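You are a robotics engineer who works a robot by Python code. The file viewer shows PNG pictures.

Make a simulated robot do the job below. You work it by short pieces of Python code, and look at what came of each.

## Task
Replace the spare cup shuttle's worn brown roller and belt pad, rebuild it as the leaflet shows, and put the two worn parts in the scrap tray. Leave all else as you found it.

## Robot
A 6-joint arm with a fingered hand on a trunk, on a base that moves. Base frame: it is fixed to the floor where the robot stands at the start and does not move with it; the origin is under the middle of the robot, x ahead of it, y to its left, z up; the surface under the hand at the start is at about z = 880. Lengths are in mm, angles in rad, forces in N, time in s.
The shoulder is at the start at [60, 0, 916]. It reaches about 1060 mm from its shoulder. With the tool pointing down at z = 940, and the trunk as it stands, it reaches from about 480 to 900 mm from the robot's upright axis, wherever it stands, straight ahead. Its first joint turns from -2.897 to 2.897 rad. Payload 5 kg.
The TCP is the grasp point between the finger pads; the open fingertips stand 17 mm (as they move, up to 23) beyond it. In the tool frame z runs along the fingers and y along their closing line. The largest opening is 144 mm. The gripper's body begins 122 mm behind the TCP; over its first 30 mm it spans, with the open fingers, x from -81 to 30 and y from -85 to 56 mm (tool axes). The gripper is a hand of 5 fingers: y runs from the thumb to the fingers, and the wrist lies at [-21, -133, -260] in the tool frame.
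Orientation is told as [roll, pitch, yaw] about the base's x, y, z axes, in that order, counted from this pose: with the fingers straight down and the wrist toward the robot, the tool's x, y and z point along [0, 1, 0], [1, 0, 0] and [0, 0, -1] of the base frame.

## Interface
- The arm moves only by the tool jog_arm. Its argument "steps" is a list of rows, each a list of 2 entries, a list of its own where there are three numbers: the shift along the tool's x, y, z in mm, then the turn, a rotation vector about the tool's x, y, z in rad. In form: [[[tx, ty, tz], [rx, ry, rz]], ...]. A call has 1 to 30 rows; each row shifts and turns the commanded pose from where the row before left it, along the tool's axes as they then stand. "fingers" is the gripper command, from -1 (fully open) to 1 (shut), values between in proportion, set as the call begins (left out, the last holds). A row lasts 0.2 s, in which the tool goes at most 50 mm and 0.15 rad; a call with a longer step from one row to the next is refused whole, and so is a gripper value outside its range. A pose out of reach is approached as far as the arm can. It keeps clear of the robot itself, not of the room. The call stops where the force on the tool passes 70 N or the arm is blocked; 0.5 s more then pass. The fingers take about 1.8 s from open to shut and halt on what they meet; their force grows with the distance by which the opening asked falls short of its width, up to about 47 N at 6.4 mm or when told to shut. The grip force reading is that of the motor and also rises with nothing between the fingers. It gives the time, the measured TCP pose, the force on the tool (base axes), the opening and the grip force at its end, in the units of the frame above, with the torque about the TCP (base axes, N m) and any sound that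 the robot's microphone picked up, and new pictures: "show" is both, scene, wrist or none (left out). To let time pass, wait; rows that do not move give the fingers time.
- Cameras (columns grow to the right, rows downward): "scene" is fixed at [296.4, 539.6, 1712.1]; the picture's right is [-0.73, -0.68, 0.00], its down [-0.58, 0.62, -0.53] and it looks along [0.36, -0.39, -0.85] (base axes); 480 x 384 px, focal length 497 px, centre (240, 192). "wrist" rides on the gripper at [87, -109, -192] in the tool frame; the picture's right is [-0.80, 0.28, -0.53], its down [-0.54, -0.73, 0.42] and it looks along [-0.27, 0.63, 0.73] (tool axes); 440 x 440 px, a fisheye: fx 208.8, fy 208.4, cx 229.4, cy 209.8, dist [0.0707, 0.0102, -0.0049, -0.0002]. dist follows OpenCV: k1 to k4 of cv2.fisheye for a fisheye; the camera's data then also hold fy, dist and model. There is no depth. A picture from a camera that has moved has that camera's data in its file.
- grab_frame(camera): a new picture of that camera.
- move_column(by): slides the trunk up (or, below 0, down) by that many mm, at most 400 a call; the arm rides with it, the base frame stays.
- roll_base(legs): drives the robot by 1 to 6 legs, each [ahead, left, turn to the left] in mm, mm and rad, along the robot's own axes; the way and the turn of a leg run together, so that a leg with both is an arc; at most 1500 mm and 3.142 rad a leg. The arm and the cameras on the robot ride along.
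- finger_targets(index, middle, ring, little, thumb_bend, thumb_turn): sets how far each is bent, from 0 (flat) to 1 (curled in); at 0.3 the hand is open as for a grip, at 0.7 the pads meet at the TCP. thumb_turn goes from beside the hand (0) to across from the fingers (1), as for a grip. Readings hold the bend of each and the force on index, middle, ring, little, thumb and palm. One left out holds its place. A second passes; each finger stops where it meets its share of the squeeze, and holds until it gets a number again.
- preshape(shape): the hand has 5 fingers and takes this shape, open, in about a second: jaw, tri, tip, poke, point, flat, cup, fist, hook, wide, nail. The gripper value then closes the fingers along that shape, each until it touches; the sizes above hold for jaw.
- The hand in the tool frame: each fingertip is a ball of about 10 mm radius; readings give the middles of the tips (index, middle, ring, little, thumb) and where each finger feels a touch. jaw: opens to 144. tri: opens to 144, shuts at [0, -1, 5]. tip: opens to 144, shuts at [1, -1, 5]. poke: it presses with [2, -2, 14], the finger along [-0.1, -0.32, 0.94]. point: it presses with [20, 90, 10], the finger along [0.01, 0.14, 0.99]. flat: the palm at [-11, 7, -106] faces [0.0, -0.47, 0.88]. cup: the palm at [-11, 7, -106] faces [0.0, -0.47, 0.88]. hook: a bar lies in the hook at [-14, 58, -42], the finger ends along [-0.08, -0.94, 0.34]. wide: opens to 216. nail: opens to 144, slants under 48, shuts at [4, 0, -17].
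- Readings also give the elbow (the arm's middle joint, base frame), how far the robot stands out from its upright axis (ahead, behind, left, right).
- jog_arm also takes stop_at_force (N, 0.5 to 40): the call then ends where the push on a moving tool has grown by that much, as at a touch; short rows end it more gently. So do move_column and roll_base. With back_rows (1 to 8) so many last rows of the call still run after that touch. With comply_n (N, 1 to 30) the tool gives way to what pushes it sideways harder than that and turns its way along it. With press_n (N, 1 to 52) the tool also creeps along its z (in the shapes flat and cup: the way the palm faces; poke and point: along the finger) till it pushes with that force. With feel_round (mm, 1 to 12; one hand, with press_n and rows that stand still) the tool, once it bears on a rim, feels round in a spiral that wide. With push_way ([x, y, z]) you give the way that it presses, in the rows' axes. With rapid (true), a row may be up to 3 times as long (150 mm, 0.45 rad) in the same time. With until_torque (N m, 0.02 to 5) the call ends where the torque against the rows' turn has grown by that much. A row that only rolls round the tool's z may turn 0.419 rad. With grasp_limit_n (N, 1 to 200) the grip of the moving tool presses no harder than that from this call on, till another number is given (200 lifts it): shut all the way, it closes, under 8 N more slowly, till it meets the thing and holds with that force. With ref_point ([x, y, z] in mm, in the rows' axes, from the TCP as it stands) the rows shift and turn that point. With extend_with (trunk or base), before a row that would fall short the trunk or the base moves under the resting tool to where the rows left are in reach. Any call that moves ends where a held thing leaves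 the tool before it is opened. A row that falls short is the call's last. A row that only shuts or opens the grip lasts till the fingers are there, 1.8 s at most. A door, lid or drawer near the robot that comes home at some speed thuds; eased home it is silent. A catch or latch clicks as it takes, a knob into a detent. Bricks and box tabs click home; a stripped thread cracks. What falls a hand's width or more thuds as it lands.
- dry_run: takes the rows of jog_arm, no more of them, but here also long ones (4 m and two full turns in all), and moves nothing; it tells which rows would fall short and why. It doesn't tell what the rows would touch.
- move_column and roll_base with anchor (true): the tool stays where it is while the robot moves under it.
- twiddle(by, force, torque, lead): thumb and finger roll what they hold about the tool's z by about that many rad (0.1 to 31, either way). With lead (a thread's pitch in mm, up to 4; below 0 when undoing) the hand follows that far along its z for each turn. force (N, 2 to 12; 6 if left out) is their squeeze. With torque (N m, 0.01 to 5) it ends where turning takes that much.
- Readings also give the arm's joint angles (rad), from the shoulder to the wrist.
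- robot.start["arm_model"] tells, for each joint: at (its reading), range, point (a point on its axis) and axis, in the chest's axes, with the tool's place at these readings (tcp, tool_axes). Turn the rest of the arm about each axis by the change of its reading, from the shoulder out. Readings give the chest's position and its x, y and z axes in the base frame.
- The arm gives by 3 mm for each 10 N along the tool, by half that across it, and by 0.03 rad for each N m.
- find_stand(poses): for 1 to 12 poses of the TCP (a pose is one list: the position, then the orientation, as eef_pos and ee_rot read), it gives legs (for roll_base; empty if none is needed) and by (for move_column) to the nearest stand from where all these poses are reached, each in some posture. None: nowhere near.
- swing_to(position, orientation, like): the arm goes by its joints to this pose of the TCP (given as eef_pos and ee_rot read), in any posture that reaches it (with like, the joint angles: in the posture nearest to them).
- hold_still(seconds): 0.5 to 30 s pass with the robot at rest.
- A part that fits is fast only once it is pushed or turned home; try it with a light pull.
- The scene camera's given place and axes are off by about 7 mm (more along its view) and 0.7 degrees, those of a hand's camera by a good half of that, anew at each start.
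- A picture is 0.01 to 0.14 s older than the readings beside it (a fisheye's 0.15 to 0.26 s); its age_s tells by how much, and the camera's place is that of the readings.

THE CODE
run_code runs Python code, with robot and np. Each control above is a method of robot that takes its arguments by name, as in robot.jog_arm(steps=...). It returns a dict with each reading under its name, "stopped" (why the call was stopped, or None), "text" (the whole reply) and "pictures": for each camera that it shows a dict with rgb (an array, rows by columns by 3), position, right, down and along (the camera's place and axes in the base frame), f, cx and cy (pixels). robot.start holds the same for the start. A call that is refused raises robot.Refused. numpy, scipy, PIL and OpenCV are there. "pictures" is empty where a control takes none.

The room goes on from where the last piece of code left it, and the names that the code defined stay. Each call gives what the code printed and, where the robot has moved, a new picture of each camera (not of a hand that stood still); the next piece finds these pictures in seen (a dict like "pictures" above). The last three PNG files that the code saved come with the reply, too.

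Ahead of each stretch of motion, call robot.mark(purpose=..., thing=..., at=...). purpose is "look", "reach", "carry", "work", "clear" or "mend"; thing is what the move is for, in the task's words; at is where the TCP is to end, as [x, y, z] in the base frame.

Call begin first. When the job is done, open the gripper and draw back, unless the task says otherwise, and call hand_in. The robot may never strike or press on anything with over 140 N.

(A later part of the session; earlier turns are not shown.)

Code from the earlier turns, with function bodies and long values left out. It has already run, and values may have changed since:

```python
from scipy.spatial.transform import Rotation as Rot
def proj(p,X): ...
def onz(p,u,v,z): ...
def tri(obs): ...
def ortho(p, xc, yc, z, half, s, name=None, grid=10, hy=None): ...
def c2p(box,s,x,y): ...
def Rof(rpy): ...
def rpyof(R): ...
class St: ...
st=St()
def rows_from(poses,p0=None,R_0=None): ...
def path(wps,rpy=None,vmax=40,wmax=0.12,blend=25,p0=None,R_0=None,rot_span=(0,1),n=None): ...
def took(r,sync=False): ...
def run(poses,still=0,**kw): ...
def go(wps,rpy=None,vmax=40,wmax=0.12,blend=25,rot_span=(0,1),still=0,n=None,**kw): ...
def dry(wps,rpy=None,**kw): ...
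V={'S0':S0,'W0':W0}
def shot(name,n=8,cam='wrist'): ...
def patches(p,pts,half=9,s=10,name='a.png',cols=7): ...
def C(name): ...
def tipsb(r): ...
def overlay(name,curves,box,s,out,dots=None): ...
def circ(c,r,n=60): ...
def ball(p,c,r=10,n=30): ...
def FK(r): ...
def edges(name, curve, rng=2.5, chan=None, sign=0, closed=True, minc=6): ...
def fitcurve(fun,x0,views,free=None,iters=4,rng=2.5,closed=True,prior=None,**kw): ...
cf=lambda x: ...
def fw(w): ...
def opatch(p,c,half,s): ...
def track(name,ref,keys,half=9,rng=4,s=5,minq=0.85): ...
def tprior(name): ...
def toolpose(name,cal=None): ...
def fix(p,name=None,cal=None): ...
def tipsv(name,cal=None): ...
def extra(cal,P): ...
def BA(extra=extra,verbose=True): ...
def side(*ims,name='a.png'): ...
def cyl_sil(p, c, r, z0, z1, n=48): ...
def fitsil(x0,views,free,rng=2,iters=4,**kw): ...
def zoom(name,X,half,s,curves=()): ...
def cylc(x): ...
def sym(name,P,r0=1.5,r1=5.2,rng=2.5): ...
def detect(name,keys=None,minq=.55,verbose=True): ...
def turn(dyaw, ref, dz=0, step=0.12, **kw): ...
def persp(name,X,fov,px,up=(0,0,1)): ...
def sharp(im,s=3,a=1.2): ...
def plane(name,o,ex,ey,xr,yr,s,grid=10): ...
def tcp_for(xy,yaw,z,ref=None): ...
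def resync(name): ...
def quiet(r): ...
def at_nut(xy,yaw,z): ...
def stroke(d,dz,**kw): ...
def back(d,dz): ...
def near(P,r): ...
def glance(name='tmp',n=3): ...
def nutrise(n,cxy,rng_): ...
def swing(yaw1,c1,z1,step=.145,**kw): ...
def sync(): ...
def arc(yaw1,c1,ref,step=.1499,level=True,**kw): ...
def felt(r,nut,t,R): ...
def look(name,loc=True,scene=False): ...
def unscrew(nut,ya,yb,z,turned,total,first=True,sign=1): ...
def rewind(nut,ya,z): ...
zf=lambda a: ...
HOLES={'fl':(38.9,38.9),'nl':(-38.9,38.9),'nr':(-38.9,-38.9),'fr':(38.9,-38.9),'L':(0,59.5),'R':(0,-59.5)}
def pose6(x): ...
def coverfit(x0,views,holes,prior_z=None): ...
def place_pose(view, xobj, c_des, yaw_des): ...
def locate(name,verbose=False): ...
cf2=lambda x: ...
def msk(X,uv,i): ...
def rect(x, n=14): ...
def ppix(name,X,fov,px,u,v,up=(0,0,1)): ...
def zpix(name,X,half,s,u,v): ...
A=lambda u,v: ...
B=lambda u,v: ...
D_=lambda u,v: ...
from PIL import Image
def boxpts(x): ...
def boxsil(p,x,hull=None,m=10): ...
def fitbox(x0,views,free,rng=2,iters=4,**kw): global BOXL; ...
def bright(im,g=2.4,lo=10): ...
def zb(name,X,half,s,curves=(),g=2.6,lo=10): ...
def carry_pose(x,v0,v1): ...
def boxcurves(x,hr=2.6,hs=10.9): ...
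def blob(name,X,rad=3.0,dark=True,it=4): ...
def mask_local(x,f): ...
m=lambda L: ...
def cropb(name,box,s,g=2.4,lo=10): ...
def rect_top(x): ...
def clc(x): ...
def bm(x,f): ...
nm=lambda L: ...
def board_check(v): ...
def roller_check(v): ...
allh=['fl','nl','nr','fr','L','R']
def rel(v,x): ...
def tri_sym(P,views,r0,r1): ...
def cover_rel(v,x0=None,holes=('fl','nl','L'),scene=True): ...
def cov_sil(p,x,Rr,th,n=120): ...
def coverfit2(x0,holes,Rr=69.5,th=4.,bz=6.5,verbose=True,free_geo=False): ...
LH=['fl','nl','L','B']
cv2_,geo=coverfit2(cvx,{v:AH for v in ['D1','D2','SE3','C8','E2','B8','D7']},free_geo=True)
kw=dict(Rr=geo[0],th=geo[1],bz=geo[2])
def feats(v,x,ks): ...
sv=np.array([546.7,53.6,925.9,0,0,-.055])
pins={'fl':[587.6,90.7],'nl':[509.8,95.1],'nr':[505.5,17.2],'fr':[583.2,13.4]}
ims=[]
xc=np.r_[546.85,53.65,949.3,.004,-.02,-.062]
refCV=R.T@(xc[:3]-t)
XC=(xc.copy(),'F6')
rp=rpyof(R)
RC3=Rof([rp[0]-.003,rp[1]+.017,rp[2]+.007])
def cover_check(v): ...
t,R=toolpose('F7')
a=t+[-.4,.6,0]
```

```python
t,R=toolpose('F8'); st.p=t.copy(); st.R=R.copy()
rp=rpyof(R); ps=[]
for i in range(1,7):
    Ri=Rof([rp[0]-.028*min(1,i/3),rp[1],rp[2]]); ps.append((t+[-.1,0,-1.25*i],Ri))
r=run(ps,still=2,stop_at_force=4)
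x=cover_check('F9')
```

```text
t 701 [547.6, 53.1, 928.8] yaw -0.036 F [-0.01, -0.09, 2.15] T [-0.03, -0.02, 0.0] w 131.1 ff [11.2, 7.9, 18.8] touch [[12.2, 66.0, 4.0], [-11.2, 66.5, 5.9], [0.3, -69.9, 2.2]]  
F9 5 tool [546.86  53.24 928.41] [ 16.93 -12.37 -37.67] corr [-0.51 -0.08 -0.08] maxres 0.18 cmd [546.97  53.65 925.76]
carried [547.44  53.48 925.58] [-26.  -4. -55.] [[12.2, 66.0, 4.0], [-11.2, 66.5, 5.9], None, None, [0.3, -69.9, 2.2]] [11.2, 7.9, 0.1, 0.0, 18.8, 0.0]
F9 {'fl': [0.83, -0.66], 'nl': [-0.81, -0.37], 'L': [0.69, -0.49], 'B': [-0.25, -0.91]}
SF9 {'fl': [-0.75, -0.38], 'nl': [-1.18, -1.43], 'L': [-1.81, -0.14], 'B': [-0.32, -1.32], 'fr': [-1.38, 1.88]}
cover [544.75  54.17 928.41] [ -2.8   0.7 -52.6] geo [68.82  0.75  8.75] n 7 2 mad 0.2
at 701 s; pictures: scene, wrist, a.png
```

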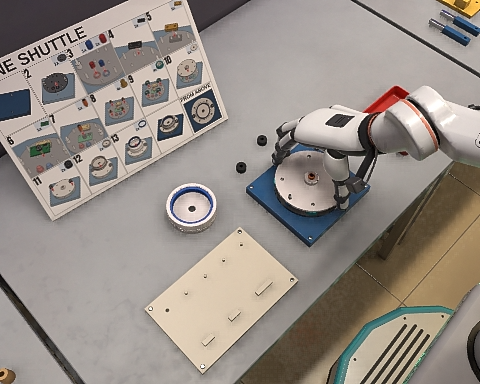

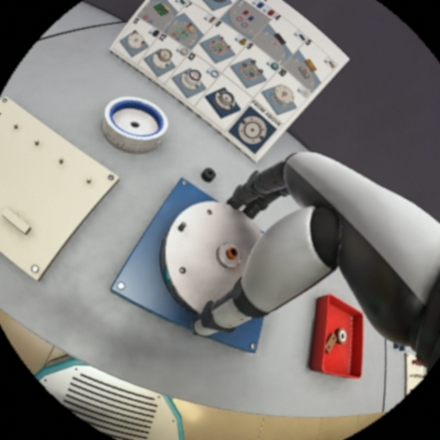

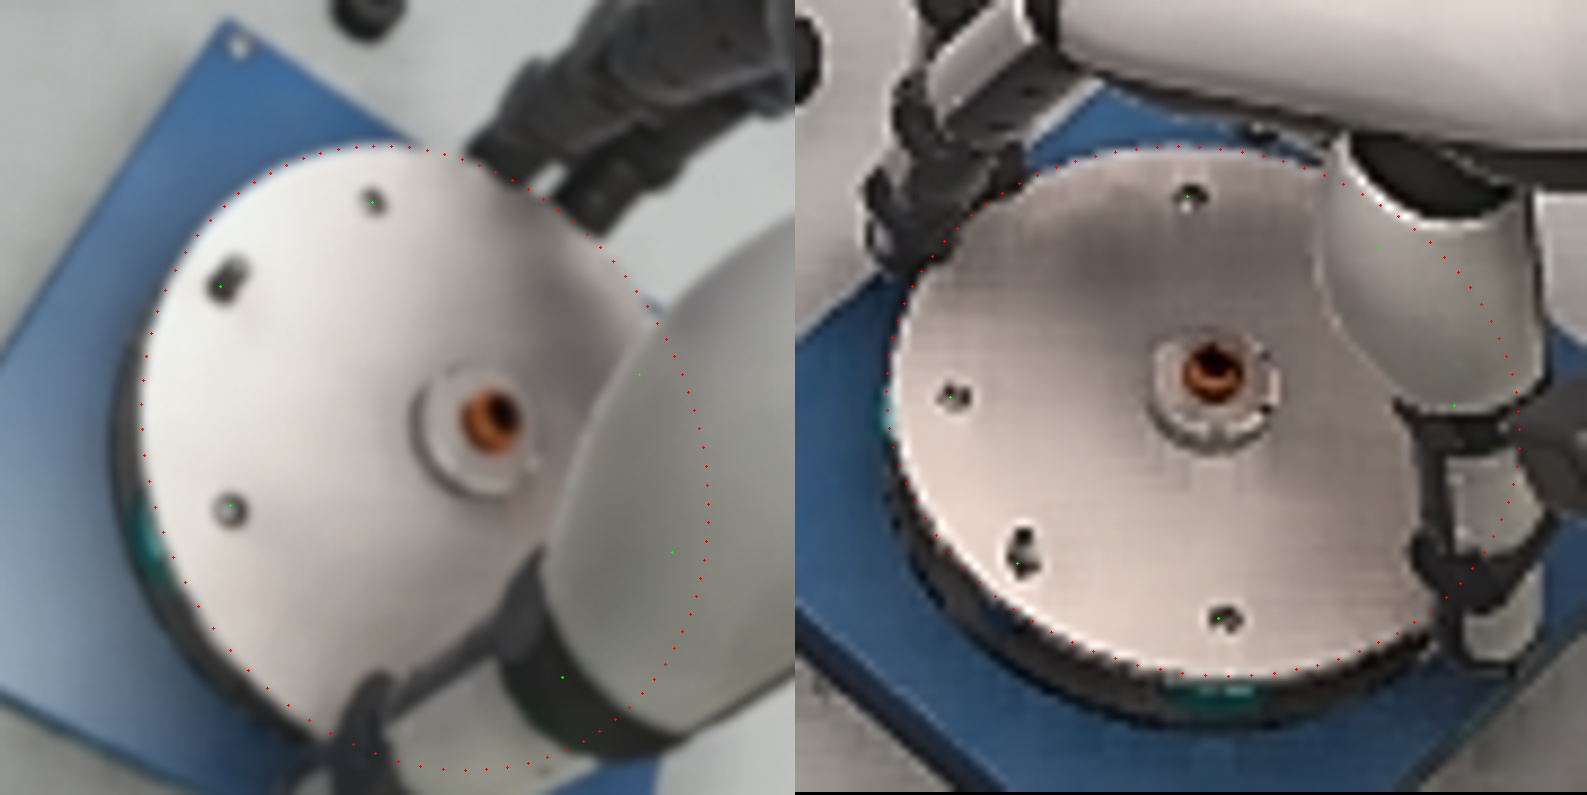

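```python
for i,l in enumerate(st.log):
    tx=l.get('text','')
    if 'roll' in tx.split('\n')[0].lower() or 'rolled' in tx or 'twiddl' in tx:
        print(i,l['time_s'],l['eef_pos'],l['ee_rot'],l['gripper_width'],l['fingertips'][0],l['fingertips'][4],[q for q in l.get('touch',[]) if q]); print('   ',[x for x in tx.split('\n') if 'roll' in x or 'stopp' in x])
n1=fitsil([680.5,103.5,10,880,892],['F9','F6','D7','SE3','SF9','D2'],[0,1,2,4]); n2=fitsil([696.3,23.3,10,880,892],['D7','D5','SE3','D2','C8'][:4],[0,1,2,4])
side(zoom('F9',np.r_[n1[:2],886],20,10,cylc(n1)),zoom('D7',np.r_[n1[:2],886],20,10,cylc(n1)),zoom('D7',np.r_[n2[:2],886],20,10,cylc(n2)),zoom('SE3',np.r_[n2[:2],886],14,14,cylc(n2)))
print([ (i,round(l['time_s']),np.round(l['eef_pos'][2],1),round(l['ee_rot'][2],2),l['gripper_width']) for i,l in enumerate(st.log) if 150<l['time_s']<480][:260])
```

```text
16 67.1 [550.8, 113.5, 955.4] [0.024, -0.009, -0.176] 0.0 [3.4, 5.3, 6.2] [0.1, -12.6, 4.9] []
    ['fingers rolled: -2.025', 'stopped: the grip shut on nothing']
sil [680.45 103.97   9.48 880.   892.71] [48, 48, 48, 48, 48, 48] mad 0.20
sil [695.17  22.81   9.42 880.   892.54] [48, 48, 48, 48] mad 0.10
[(54, 152, np.float64(924.0), 1.09, 13.1), (55, 154, np.float64(923.5), 1.09, 29.2), (56, 158, np.float64(922.1), -1.16, 28.6), (57, 160, np.float64(921.6), -1.16, 14.4), (58, 164, np.float64(922.2), 1.09, 13.9), (59, 166, np.float64(922.4), 1.09, 29.4), (60, 170, np.float64(921.6), -1.16, 29.4), (61, 172, np.float64(920.7), -1.16, 16.6), (62, 176, np.float64(922.5), 1.1, 15.9), (63, 177, np.float64(922.6), 1.1, 27.5), (64, 181, np.float64(920.6), -1.16, 27.6), (65, 182, np.float64(921.1), -1.15, 16.2), (66, 186, np.float64(921.5), 1.09, 15.2), (67, 188, np.float64(921.7), 1.09, 28.3), (68, 192, np.float64(922.8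), -1.15, 28.3), (69, 193, np.float64(922.4), -1.15, 15.0), (70, 197, np.float64(923.5), 1.09, 14.0), (71, 199, np.float64(924.6), 1.09, 29.7), (72, 202, np.float64(922.5), -1.16, 29.7), (73, 205, np.float64(924.4), -2.1, 29.7), (74, 206, np.float64(924.3), -2.1, 15.2), (75, 211, np.float64(924.2), 1.09, 14.3), (76, 213, np.float64(922.7), 1.09, 29.7), (77, 219, np.float64(922.4), -2.1, 29.8), (78, 220, np.float64(922.0), -2.1, 15.0), (79, 226, np.float64(924.4), 1.09, 14.5), (80, 228, np.float64(924.1), 1.09, 28.5), (81, 234, np.float64(925.1), -2.11, 28.9), (82, 235, np.float64(924.7), -2.11, 16.3), (83, 240, np.float64(924.0), 1.1, 15.1), (84, 243, np.float64(922.3), 1.1, 29.0), (85, 249, np.float64(925.6), -2.11, 29.0), (86, 251, np.float64(924.0), -2.11, 16.1), (87, 256, np.float64(924.8), 1.09, 15.4), (88, 258, np.float64(924.8), 1.09, 28.9), (89, 263, np.float64(926.3), -2.06, 28.9), (90, 264, np.float64(925.9), -2.06, 15.0), (91, 270, np.float64(928.0), 1.09, 14.8), (92, 271, np.float64(929.9), 1.09, 29.2), (93, 276, np.float64(927.7), -2.06, 29.2), (94, 278, np.float64(928.0), -2.05, 14.2), (95, 284, np.float64(929.5), 1.89, 13.8), (96, 286, np.float64(929.9), 1.89, 27.8), (97, 292, np.float64(926.4), -2.05, 27.9), (98, 293, np.float64(926.2), -2.05, 15.2), (99, 299, np.float64(925.8), 1.9, 13.4), (100, 302, np.float64(926.0), 1.9, 28.7), (101, 308, np.float64(926.3), -2.05, 28.7), (102, 309, np.float64(926.5), -2.05, 14.2), (103, 315, np.float64(929.0), 1.89, 13.7), (104, 317, np.float64(927.7), 1.89, 28.1), (105, 323, np.float64(928.7), -2.04, 28.4), (106, 323, np.float64(926.2), -2.04, 28.4), (107, 325, np.float64(926.4), -2.04, 15.2), (108, 331, np.float64(925.1), 1.9, 13.6), (109, 332, np.float64(925.0), 1.9, 28.1), (110, 338, np.float64(927.0), -2.05, 28.1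), (111, 340, np.float64(927.2), -2.04, 16.3), (112, 346, np.float64(926.9), 1.9, 15.4), (113, 348, np.float64(926.0), 1.9, 28.3), (114, 354, np.float64(926.4), -2.05, 28.2), (115, 354, np.float64(925.0), -2.05, 28.2), (116, 355, np.float64(925.1), -2.05, 15.1), (117, 357, np.float64(937.4), -2.05, 14.4), (118, 360, np.float64(879.7), -1.15, 14.4), (119, 361, np.float64(873.9), -1.15, 14.8), (120, 363, np.float64(874.1), -1.15, 36.0), (121, 365, np.float64(934.7), -1.15, 32.6), (122, 366, np.float64(921.7), -1.15, 28.3), (123, 368, np.float64(921.2), -1.15, 17.4), (124, 372, np.float64(921.7), 1.1, 14.2), (125, 373, np.float64(921.1), 1.1, 29.4), (126, 377, np.float64(922.2), -1.16, 29.2), (127, 378, np.float64(919.8), -1.15, 29.0), (128, 379, np.float64(919.5), -1.15, 15.5), (129, 381, np.float64(920.0), -0.51, 14.4), (130, 384, np.float64(919.1), -0.51, 30.5), (131, 385, np.float64(922.8), -0.51, 30.1), (132, 385, np.float64(920.4), -0.51, 30.2), (133, 386, np.float64(920.8), -0.51, 17.5), (134, 390, np.float64(920.8), 1.1, 14.1), (135, 392, np.float64(920.5), 1.1, 34.2), (136, 396, np.float64(919.8), -1.16, 28.6), (137, 397, np.float64(920.8), -1.15, 15.0), (138, 400, np.float64(920.5), -0.5, 13.4), (139, 402, np.float64(920.0), -0.5, 30.6), (140, 403, np.float64(922.9), -0.49, 30.8), (141, 405, np.float64(923.2), -0.49, 15.5), (142, 408, np.float64(922.4), 1.1, 15.4), (143, 410, np.float64(922.8), 1.1, 29.3), (144, 414, np.float64(922.5), -1.15, 29.4), (145, 416, np.float64(922.4), -1.15, 14.8), (146, 421, np.float64(923.9), 1.1, 13.7), (147, 422, np.float64(921.9), 1.1, 30.7), (148, 426, np.float64(924.1), -1.14, 30.0), (149, 428, np.float64(924.0), -1.14, 14.9), (150, 433, np.float64(924.6), 1.09, 14.8), (151, 434, np.float64(924.3), 1.09, 29.7), (152, 438, np.float64(923.2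), -1.15, 29.1), (153, 440, np.float64(922.8), -1.15, 17.0), (154, 446, np.float64(923.2), 1.75, 15.6), (155, 448, np.float64(924.8), 1.75, 30.0), (156, 453, np.float64(925.7), -1.15, 29.9), (157, 454, np.float64(925.3), -1.15, 18.3), (158, 460, np.float64(925.4), 1.75, 15.7), (159, 462, np.float64(923.8), 1.75, 29.8), (160, 467, np.float64(923.6), -1.15, 30.1), (161, 468, np.float64(923.2), -1.15, 17.1), (162, 474, np.float64(926.4), 1.75, 14.7), (163, 475, np.float64(924.7), 1.75, 29.4), (164, 480, np.float64(925.4), -1.15, 29.7)]
at 701 s; pictures: a.png
```

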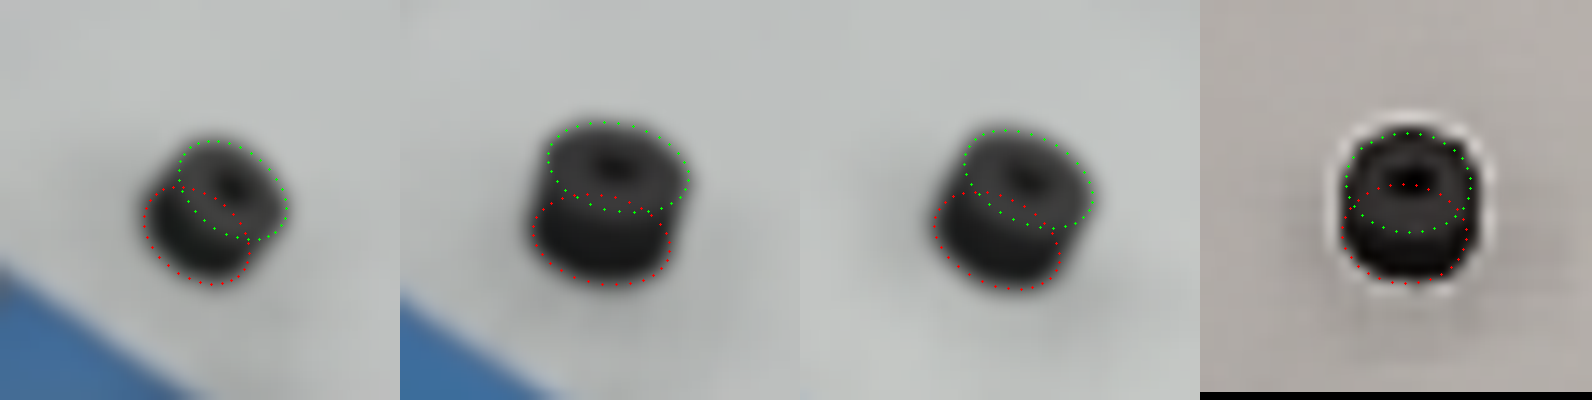

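```python
t,R=toolpose('F9'); st.p=t.copy(); st.R=R.copy()
robot.mark(purpose='clear',thing='cover',at=list(map(float,t+[0,0,40])))
r=run([(t+[0,0,.7],R)],still=4,fingers=-1)
k=0
while (max(r['finger forces'][:5])>.6 or r['gripper_width']<137) and k<3:
    r=run([],still=2); k+=1
print(r['fingertips'])
sync()
N1=n1[:2].copy(); Y1=1.35; q=at_nut(N1,Y1,893)
if max(r['finger forces'][:5])<.6:
    robot.mark(purpose='reach',thing='first thumb nut',at=list(map(float,at_nut(N1,Y1,875.5))))
    r=go([np.r_[st.p[:2],972],np.r_[(st.p[:2]+q[:2]*2)/3,975]],rpy=[0,0,.7],vmax=25,blend=18,rot_span=(.35,1))
    r=took(robot.preshape(shape='nail'))
    look('G1',scene=True)
    side(Image.fromarray(V['G1']['rgb']).resize((800,800),Image.LANCZOS),zb('SG1',np.r_[580,70,915],70,5.7,g=1.,lo=0))
```

```text
t 707 [545.6, 51.9, 926.5] yaw -0.036 F [-0.05, -0.13, 0.11] T [0.03, 0.03, 0.01] w 134.4 ff [0.0, 0.0, 0.0] touch []  
t 708 [545.6, 51.9, 926.5] yaw -0.036 F [0.02, -0.31, -0.03] T [0.0, 0.01, 0.02] w 134.4 ff [0.1, 0.0, 0.0] touch []  
t 708 [545.6, 51.9, 926.5] yaw -0.036 F [0.12, -0.39, 0.28] T [0.06, 0.01, 0.02] w 134.4 ff [0.0, 0.0, 0.1] touch []  
t 709 [545.6, 51.9, 926.5] yaw -0.036 F [-0.07, 0.45, 0.02] T [-0.05, -0.03, 0.02] w 134.4 ff [0.0, 0.0, 0.1] touch []  
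[[12.4, 82.3, 4.3], [-13.2, 80.8, 6.0], [-35.9, -9.6, -78.0], [-51.8, -11.7, -88.2], [0.0, -82.2, 2.2]]
t 713 [639.4, 87.4, 974.3] yaw 0.704 F [-0.1, 0.7, 0.4] T [0.01, 0.02, 0.0] w 134.4 ff [0.0, 0.0, 0.1] touch []  
t 714 [639.5, 87.4, 974.3] yaw 0.704 F [1.5, 1.1, 0.4] T [0.02, -0.01, 0.0] w 132.8 ff [0.1, 0.0, 0.0] touch []  
G1 9 tool [639.11  88.29 973.08] [  2.48   3.63 702.9 ] corr [ 0.13  0.18 -0.87] maxres 0.85 cmd [638.19  86.56 975.  ]
at 715 s; pictures: scene, wrist, a.png
```

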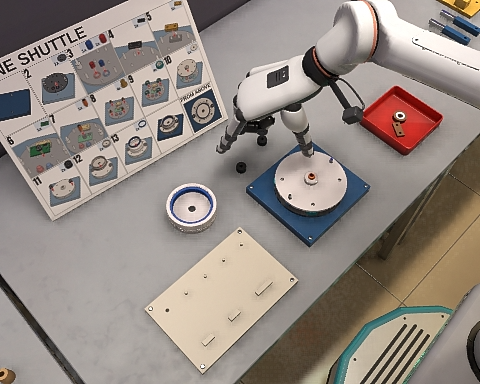

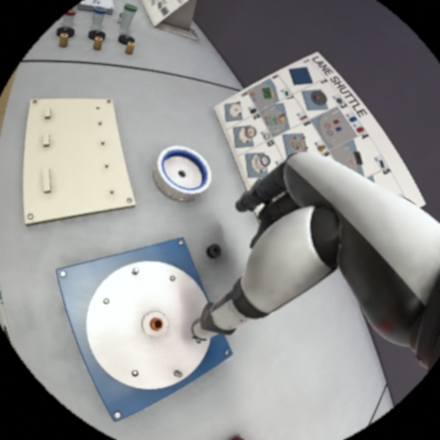

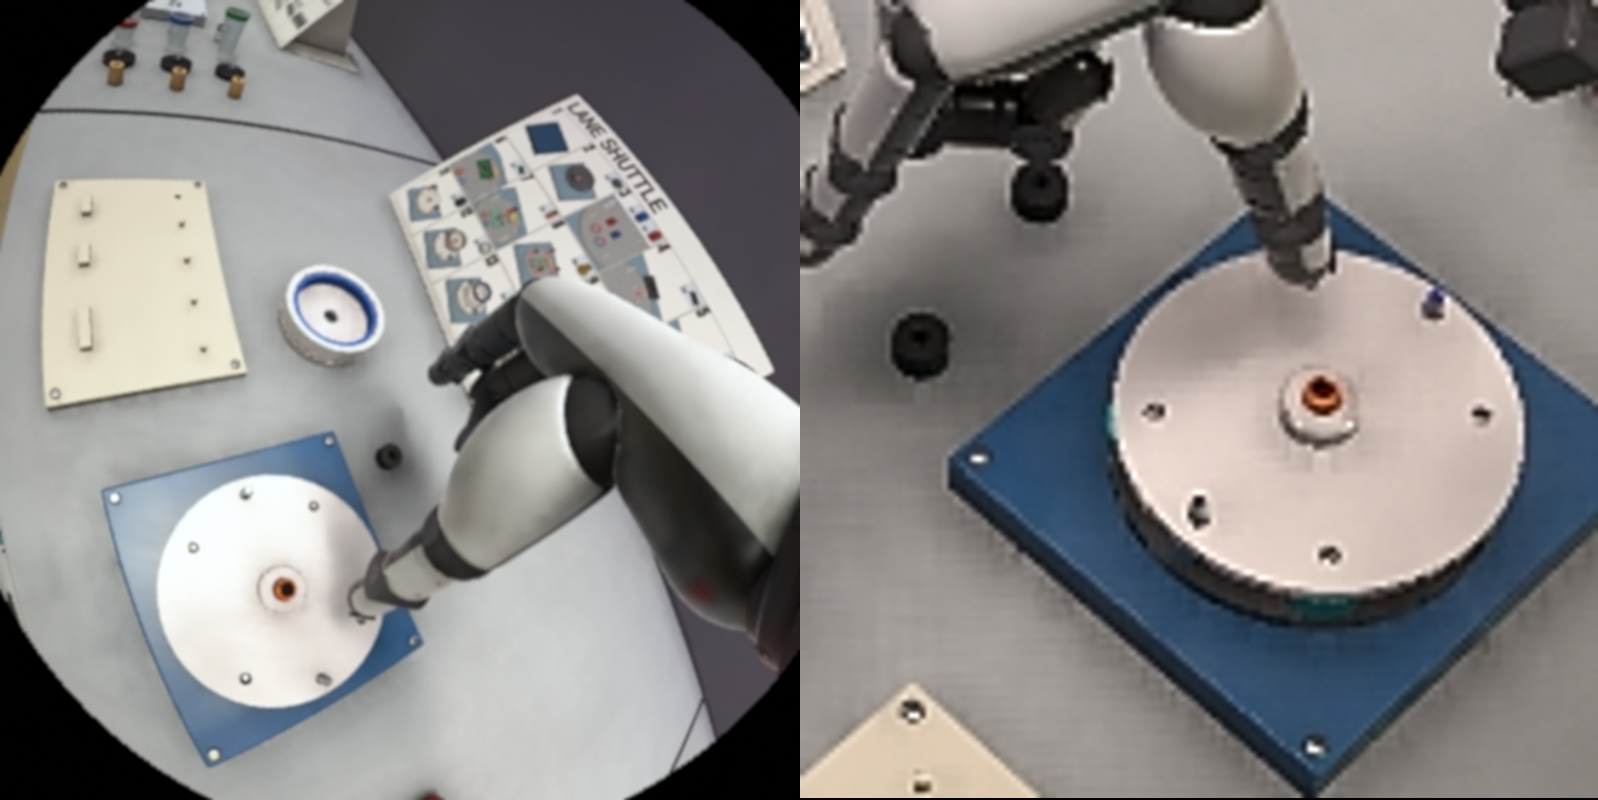

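```python
cs=coverfit2([546.5,53.7,926,0,0,-.055],{'G1':['fl','nl','nr'],'SG1':['fl','nl','nr']},**kw)
for vs in (['X1','SWx'],['Wx','SWx'],['X2','SX2']):
    try: coverfit2([546.5,53.7,926,0,0,-.055],{v:['fl','nl'] for v in vs},**kw)
    except Exception as e: print(e)
SL=np.array([550.0,112.9]); SR=np.array([543.5,-5.8]); ims=[]
for v in ['G1','SG1','F9']:
  for P in (SL,SR):
    if v=='F9' and P is SR: continue
    P=np.r_[P,0]
    ims.append(zoom(v,P+[0,0,930],10 if v[0]=='S' else 12,15 if v[0]=='S' else 12.5,[np.array([P+[0,0,z] for z in (926,931,936)]),circ(P+[0,0,926],3.3,12),circ(P+[0,0,936],2.2,10)]))
side(*ims)
```

```text
cover [545.58  53.72 927.25] [ -4.6  -2.7 -49. ] geo [68.82  0.75  8.75] n 6 0 mad 0.1
cover [546.32  54.41 927.1 ] [ -3.6  -5.1 -42.3] geo [68.82  0.75  8.75] n 3 0 mad 0.1
cover [547.33  54.27 926.29] [  7.5 -12.1 -49.8] geo [68.82  0.75  8.75] n 4 0 mad 0.19
cover [545.7   55.19 927.68] [  5.   -6.  -68.2] geo [68.82  0.75  8.75] n 4 0 mad 0.12
at 715 s; pictures: a.png
```

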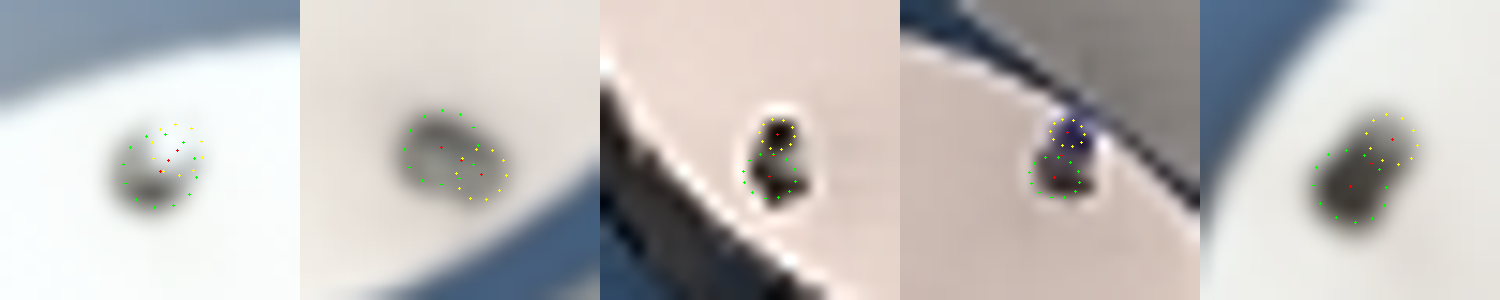

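```python
SL=np.array([549.85,112.8]); SR=np.array([543.3,-5.85])
t,R=toolpose('G1'); st.p=t.copy(); st.R=R.copy()
REFN=np.array([3.6,-.6,0])
q=tcp_for(N1,Y1,891,ref=REFN)
r=go([np.r_[q[:2],955],q],rpy=[0,0,Y1],vmax=16,wmax=.12,blend=30,rot_span=(0,.75),still=2,fingers=fw(30))
def nut_seen(v,xy,z0,scene=False):
    look(v,scene=scene); t,R=toolpose(v); s=sym(v,np.r_[xy,z0+12.3],1.2,5.,rng=3); f=fitsil([xy[0],xy[1],9.5,z0,z0+12.6],[v],[0,1])
    print('pinch',t+R@REFN,'nut',xy+s[2],'%.2f'%s[1],f[:2],st.r['fingertips'][0],st.r['fingertips'][4],st.r.get('touch')); return t,R,(xy+s[2]+f[:2])/2,f
t,R,nxy,f=nut_seen('G2',N1,880,True)
side(zb('G2',np.r_[N1,886],45,8,cylc(f),g=1.3,lo=0),zb('SG2',np.r_[N1,886],45,8,cylc(f),g=1.1,lo=0))
```

```text
t 720 [681.9, 102.4, 893.8] yaw 1.348 F [-0.16, -0.01, -0.26] T [-0.02, -0.01, 0.01] w 28.2 ff [0.0, 0.0, 0.1] touch []  
G2 7 tool [681.55 103.18 892.17] [  -4.78   -0.48 1345.27] corr [-0.4   0.31 -0.73] maxres 0.94 cmd [684.09 103.76 891.  ]
sil [679.57 104.38   9.5  880.   892.6 ] [40] mad 0.10
pinch [677.91 103.4  892.16] nut [680.11 103.35] 0.44 [679.57 104.38] [3.8, 22.6, -16.9] [2.5, -24.9, -19.6] None
at 720 s; pictures: scene, wrist, a.png
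```

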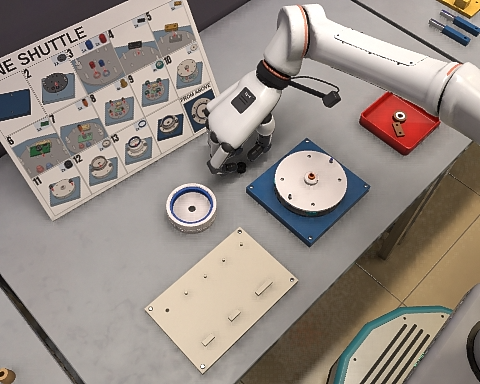

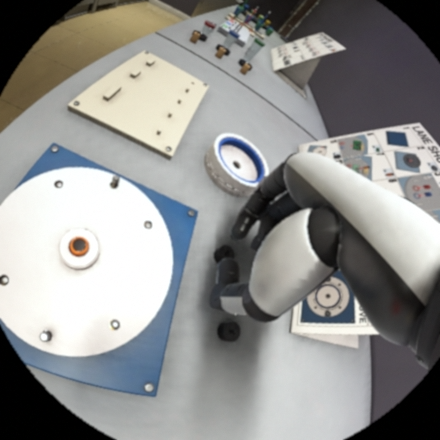

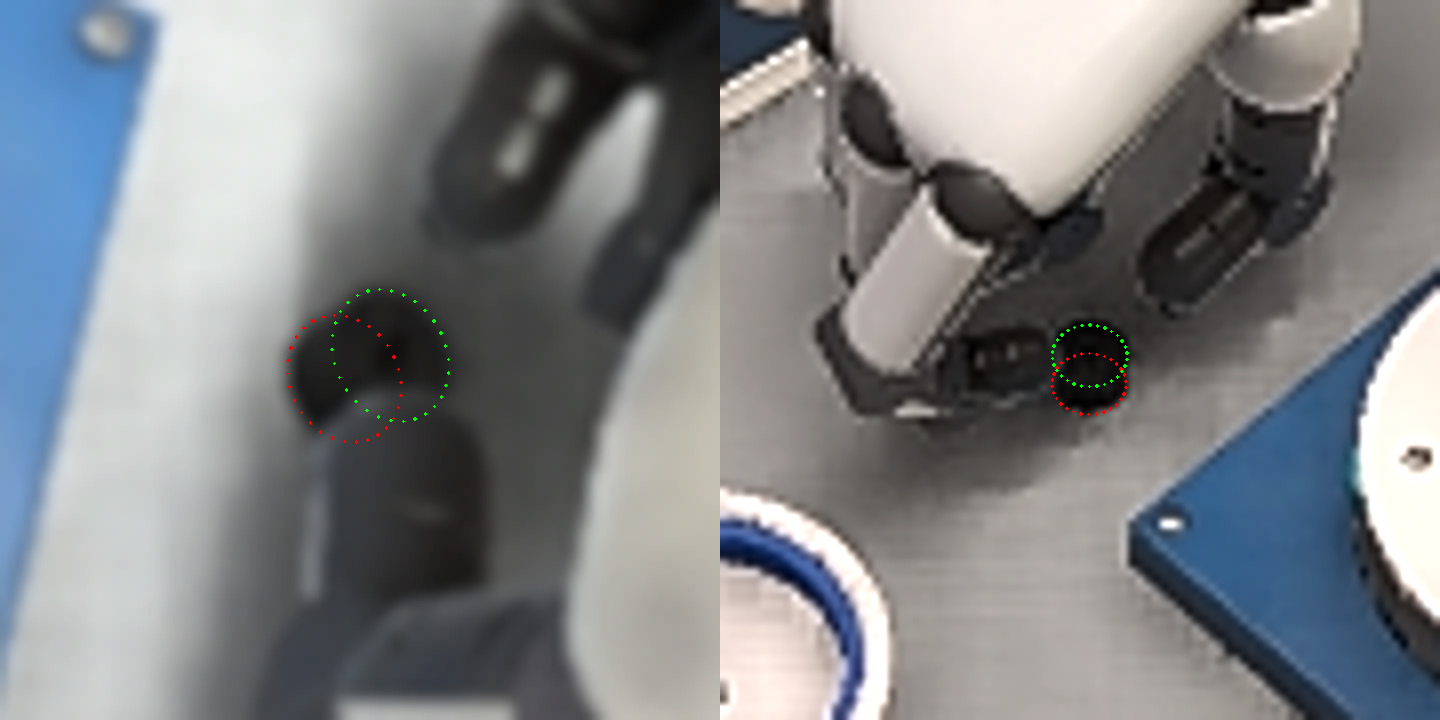

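```python
N1=np.array([680.05,104.1]); st.p=t.copy(); st.R=R.copy()
r=go([tcp_for(N1,Y1,875.0,ref=REFN)+[-.4,0,0]],rpy=[0,0,Y1],n=4,still=1)
t,R=sync(); e=np.r_[N1,874.8]-(t+R@REFN); print('err',e)
if np.linalg.norm(e[:2])>1.1 or e[2]<-1.2: 
    r=go([st.p+.75*e],n=1,still=1); t,R=sync(); e=np.r_[N1,874.8]-(t+R@REFN); print('err',e)
r=run([],still=2,fingers=1,grasp_limit_n=9)
t,R,nxy,f=nut_seen('G3',N1,880,True)
side(zb('G3',np.r_[N1,886],30,12,cylc(f),g=2,lo=0),zb('SG3',np.r_[N1,886],24,15,cylc(f),g=2,lo=0))
```

```text
t 721 [684.3, 102.6, 875.6] yaw 1.354 F [-0.1, -0.1, -0.5] T [-0.01, 0.03, 0.02] w 28.5 ff [0.1, 0.1, 0.0] touch []  
err [-0.67  0.24 -1.73]
t 721 [684.7, 103.8, 873.7] yaw 1.354 F [0.5, 0.4, 0.1] T [-0.04, 0.01, 0.02] w 28.5 ff [0.1, 0.0, 0.0] touch []  
err [-0.59  0.14  0.49]
t 722 [684.6, 103.6, 873.7] yaw 1.354 F [-0.28, 0.09, 0.31] T [-0.03, 0.05, 0.03] w 17.3 ff [5.9, 0.0, 5.7] touch [[4.4, 10.1, -17.3], [3.8, -10.5, -19.2]]  
G3 6 tool [684.4  104.45 873.75] [  -1.23   -2.34 1352.9 ] corr [0.08 0.48 0.02] maxres 1.14 cmd [684.29 103.77 874.32]
sil [679.65 105.68   9.5  880.   892.6 ] [39] mad 0.28
pinch [680.75 104.64 873.75] nut [679.6  104.81] 0.35 [679.65 105.68] [3.9, 17.6, -15.8] [3.5, -19.2, -19.7] [[4.4, 10.1, -17.3], None, None, None, [3.8, -10.5, -19.2]]
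at 723 s; pictures: scene, wrist, a.png
```

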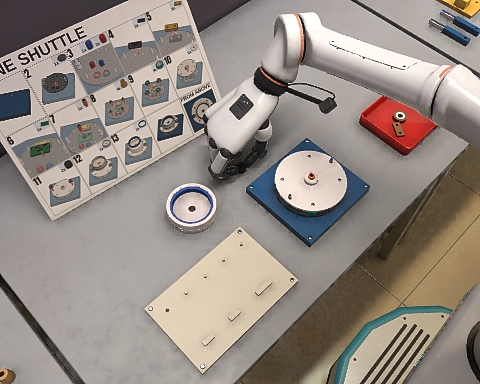

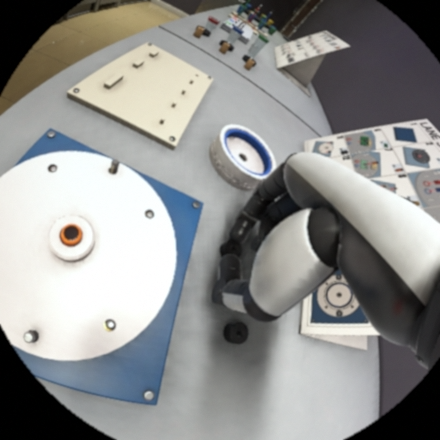

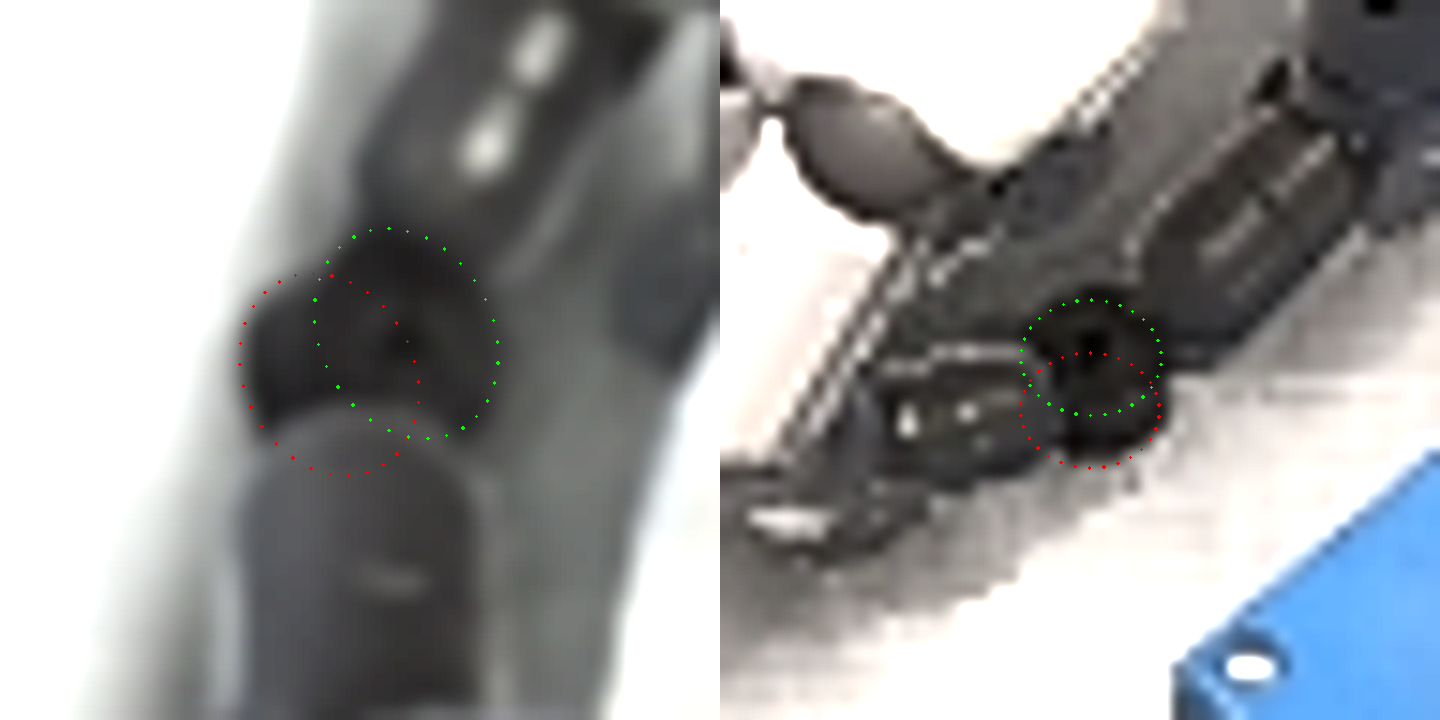

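```python
t,R=toolpose('G3'); st.p=t.copy(); st.R=R.copy()
RN=np.array([4.1,-.4,0]); YA=1.08
qh=tcp_for(SL,YA,935,ref=RN)
robot.mark(purpose='carry',thing='first thumb nut',at=list(map(float,tcp_for(SL,YA,923.5,ref=RN))))
r=go([np.r_[st.p[:2],955],np.r_[qh[:2],955],qh],rpy=[0,0,YA],vmax=28,blend=22,rot_span=(.2,.85),still=2)
def nut_hover(v,S,dz=6.2):
    look(v,scene=True); t,R=toolpose(v); c=t+R@(RN+[0,0,-dz]); print('nut bottom',c,'off',c[:2]-S,st.r['fingertips'][0],st.r['fingertips'][4],st.r.get('touch'))
    f=np.r_[S,9.8,c[2],c[2]+12.6]; cv=cylc(f)+[circ(np.r_[S,c[2]+12.6],2.8,12),np.array([np.r_[S,z] for z in (926,931,936)])]
    for u in (v,'S'+v):
        try:
            b=blob(u,np.r_[c[:2],c[2]+12.3],3. if u==v else 2.); print(u,'hole',onz(C(u),*b,c[2]+12.3)[:2]-S)
        except Exception as e: print(e)
    side(zb(v,c+[0,0,4],28,13,cv,g=1.8,lo=0),zb('S'+v,c+[0,0,4],18,20,cv,g=1.8,lo=0)); return t,R,c
t,R,c=nut_hover('G4',SL)
```

```text
t 725 [552.4, 109.0, 937.1] yaw 1.082 F [-0.2, 0.16, -0.24] T [-0.02, 0.01, 0.04] w 15.8 ff [6.8, 0.0, 6.8] touch [[2.0, 10.0, -16.6], [3.8, -10.0, -17.8]]  
G4 6 tool [553.37 109.33 935.85] [   4.13   -0.29 1084.04] corr [ 0.92  0.06 -0.61] maxres 0.85 cmd [553.65 111.22 935.  ]
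nut bottom [549.58 110.88 942.07] off [-0.27 -1.92] [4.5, 17.0, -16.5] [2.8, -18.7, -17.6] [[2.0, 10.0, -16.6], None, None, None, [3.8, -10.0, -17.8]]
G4 hole [-0.34 -1.46]
SG4 hole [-1.85 -1.6 ]
at 725 s; pictures: scene, wrist, a.png
```

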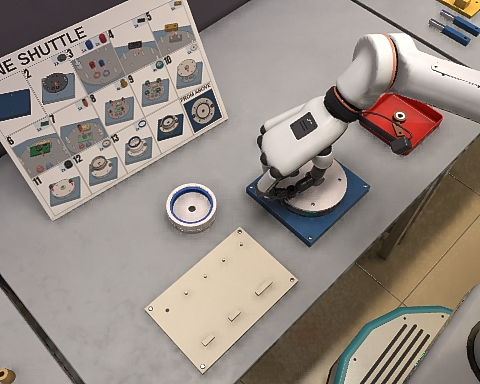

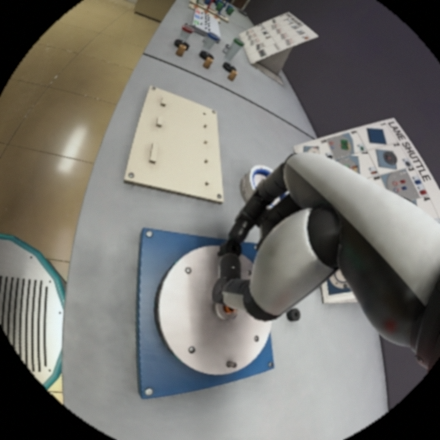

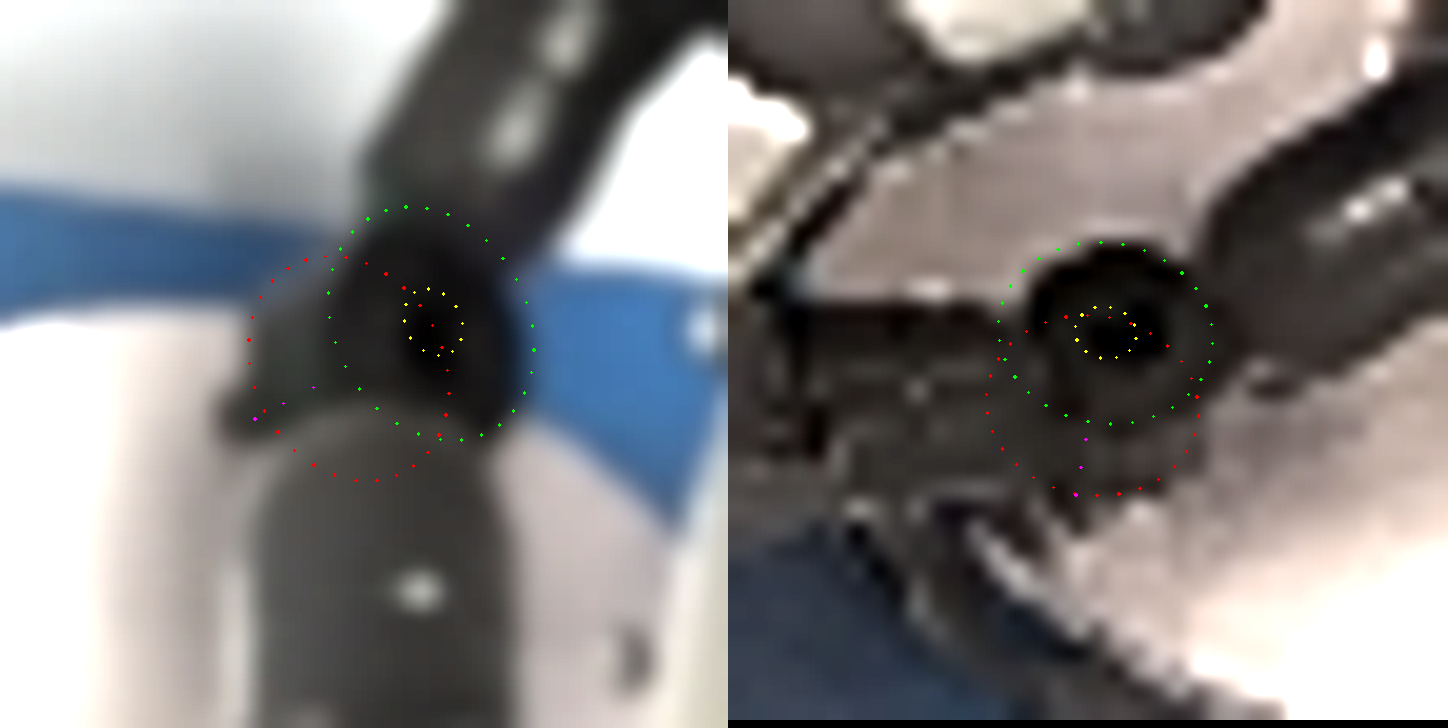

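```python
st.p=t.copy(); st.R=R.copy()
r=go([t+[.5,1.6,-4.]],rpy=[0,0,YA],n=2,still=2)
t,R,c=nut_hover('G5',SL)
```

```text
t 726 [554.4, 112.4, 930.6] yaw 1.075 F [0.11, -0.12, -0.09] T [0.0, -0.03, 0.01] w 15.8 ff [6.8, 0.0, 6.7] touch [[3.2, 10.2, -16.1], [3.5, -9.9, -18.6]]  
G5 8 tool [553.44 111.66 931.02] [  -1.97    4.72 1074.58] corr [-0.49 -0.86  0.4 ] maxres 0.91 cmd [553.87 110.93 931.85]
nut bottom [549.65 113.3  937.22] off [-0.2  0.5] [4.5, 17.0, -16.5] [2.8, -18.7, -17.6] [[3.2, 10.2, -16.1], None, None, None, [3.5, -9.9, -18.6]]
G5 hole [-0.29  1.07]
SG5 hole [-0.65  0.27]
at 726 s; pictures: scene, wrist, a.png
```

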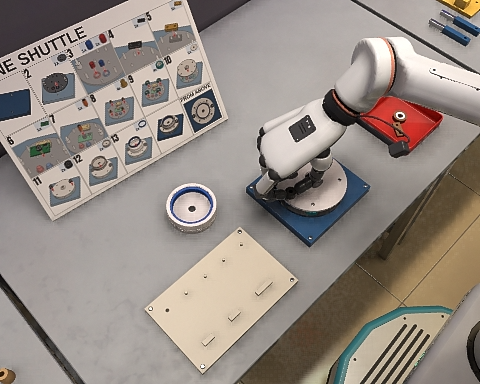

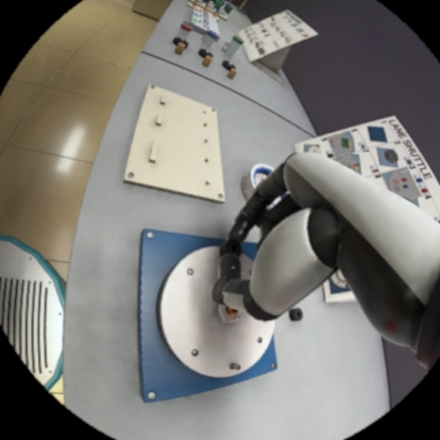

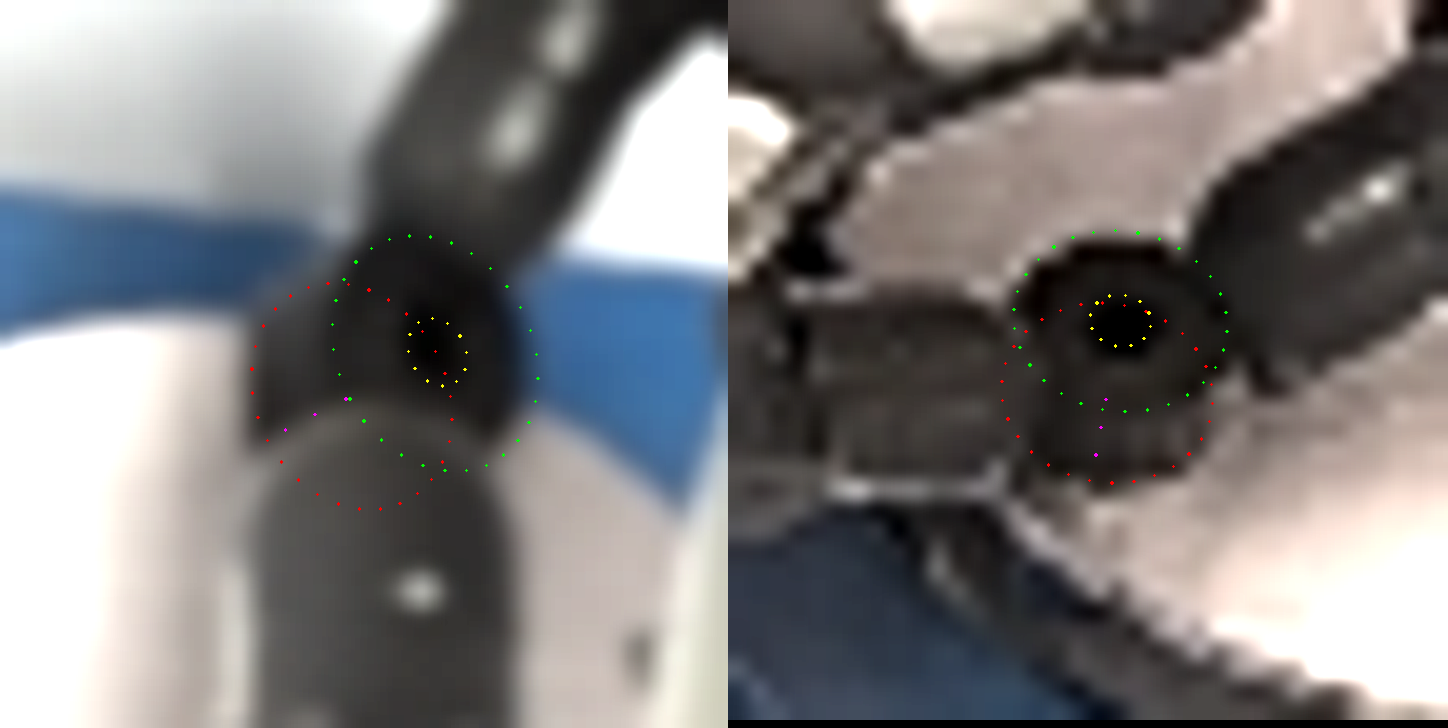

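```python
st.p=t.copy(); st.R=R.copy()
r=run([(t+[.2,-.2,-1.5*i],R) for i in range(1,7)],still=2,stop_at_force=3.5)
t,R,c=nut_hover('G6',SL)
```

```text
t 728 [554.6, 111.3, 924.2] yaw 1.075 F [-1.7, -0.76, 2.31] T [0.0, -0.03, -0.01] w 15.8 ff [7.5, 0.0, 7.6] touch [[4.4, 10.6, -16.5], [3.3, -9.5, -17.8]]  stopped in row 8: the force on the tool changed by as much as was asked; the commanded pose now lies on the row's line, as far along as the tool got
G6 8 tool [554.45 111.58 923.79] [  -2.93    2.64 1074.38] corr [ 0.3   0.37 -0.02] maxres 0.88 cmd [554.6 111.3 924.2]
nut bottom [550.65 113.2  929.97] off [0.8 0.4] [4.5, 17.0, -16.5] [2.8, -18.7, -17.6] [[4.4, 10.6, -16.5], None, None, None, [3.3, -9.5, -17.8]]
G6 hole [1.11 1.12]
SG6 hole [ 0.57 -0.16]
at 728 s; pictures: scene, wrist, a.png
```

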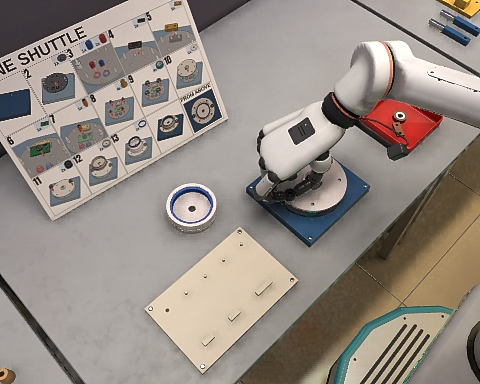

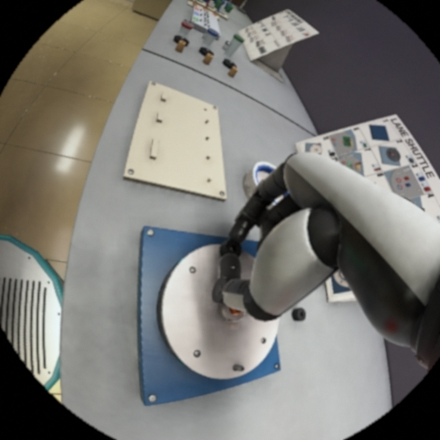

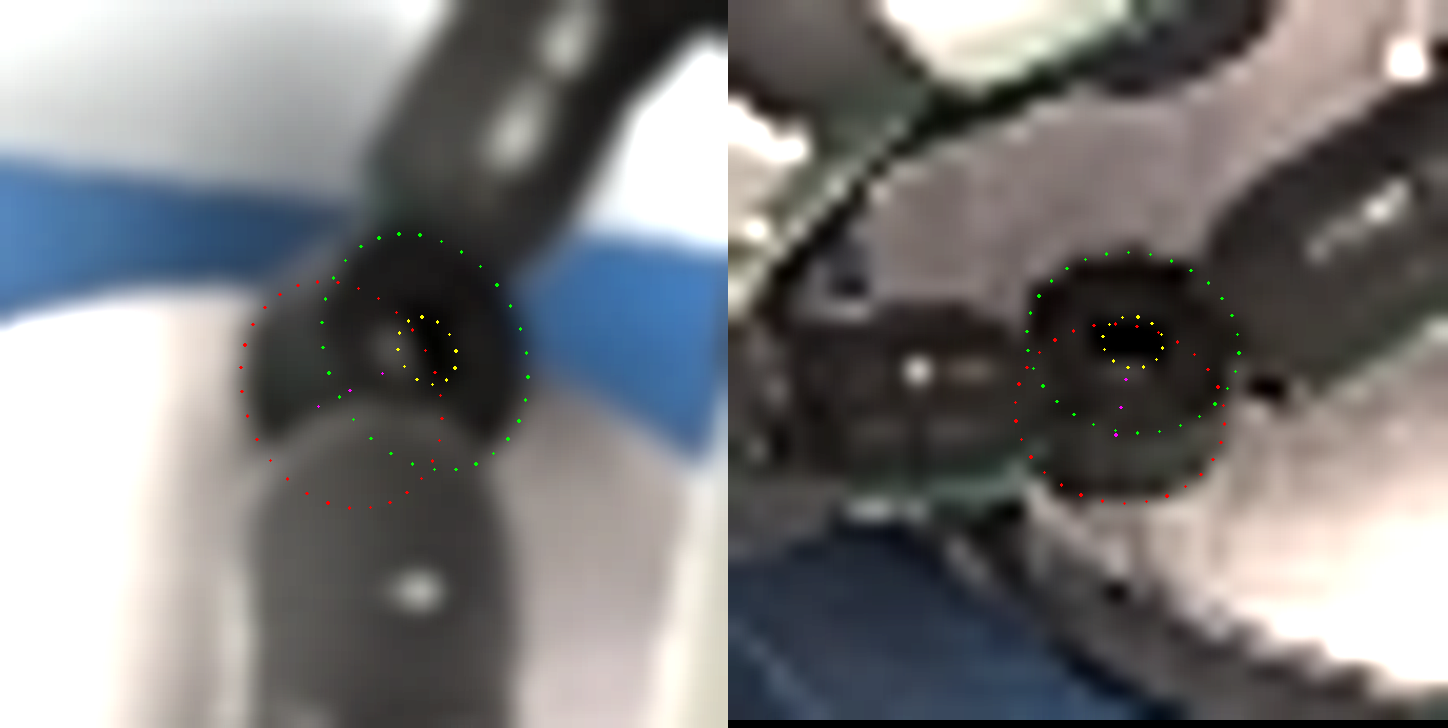

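```python
st.p=t.copy(); st.R=R.copy(); st.yaw=rpyof(R)[2]
ref=np.array([4.2,-.3,0]); c0=t+R@ref
robot.mark(purpose='work',thing='first thumb nut',at=list(map(float,tcp_for(SL,-.06,920,ref=ref))))
r=arc(-.06,np.r_[SL,c0[2]-.3],ref,step=.11,level=True,still=2)
t,R,c=nut_hover('G7',SL)
print(r.get('mean force'),r['ft_torque'])
```

```text
t 731 [551.2, 108.9, 925.0] yaw -0.059 F [-1.21, -1.21, -0.05] T [0.0, -0.04, 0.02] w 15.5 ff [6.7, 0.0, 8.2] touch [[3.8, 10.3, -15.9], [3.2, -10.0, -17.6]]  
G7 7 tool [549.86 108.86 924.58] [  5.64   0.24 -58.72] corr [-0.98  0.15 -0.2 ] maxres 0.43 cmd [549.9  108.59 923.47]
nut bottom [549.7  112.94 930.8 ] off [-0.15  0.14] [4.5, 17.0, -16.5] [4.1, -18.0, -18.4] [[3.8, 10.3, -15.9], None, None, None, [3.2, -10.0, -17.6]]
G7 hole [ 0.08 -0.03]
SG7 hole [-0.02  0.01]
[-1.21, -1.21, -0.05] [0.0, -0.04, 0.02]
at 731 s; pictures: scene, wrist, a.png
```

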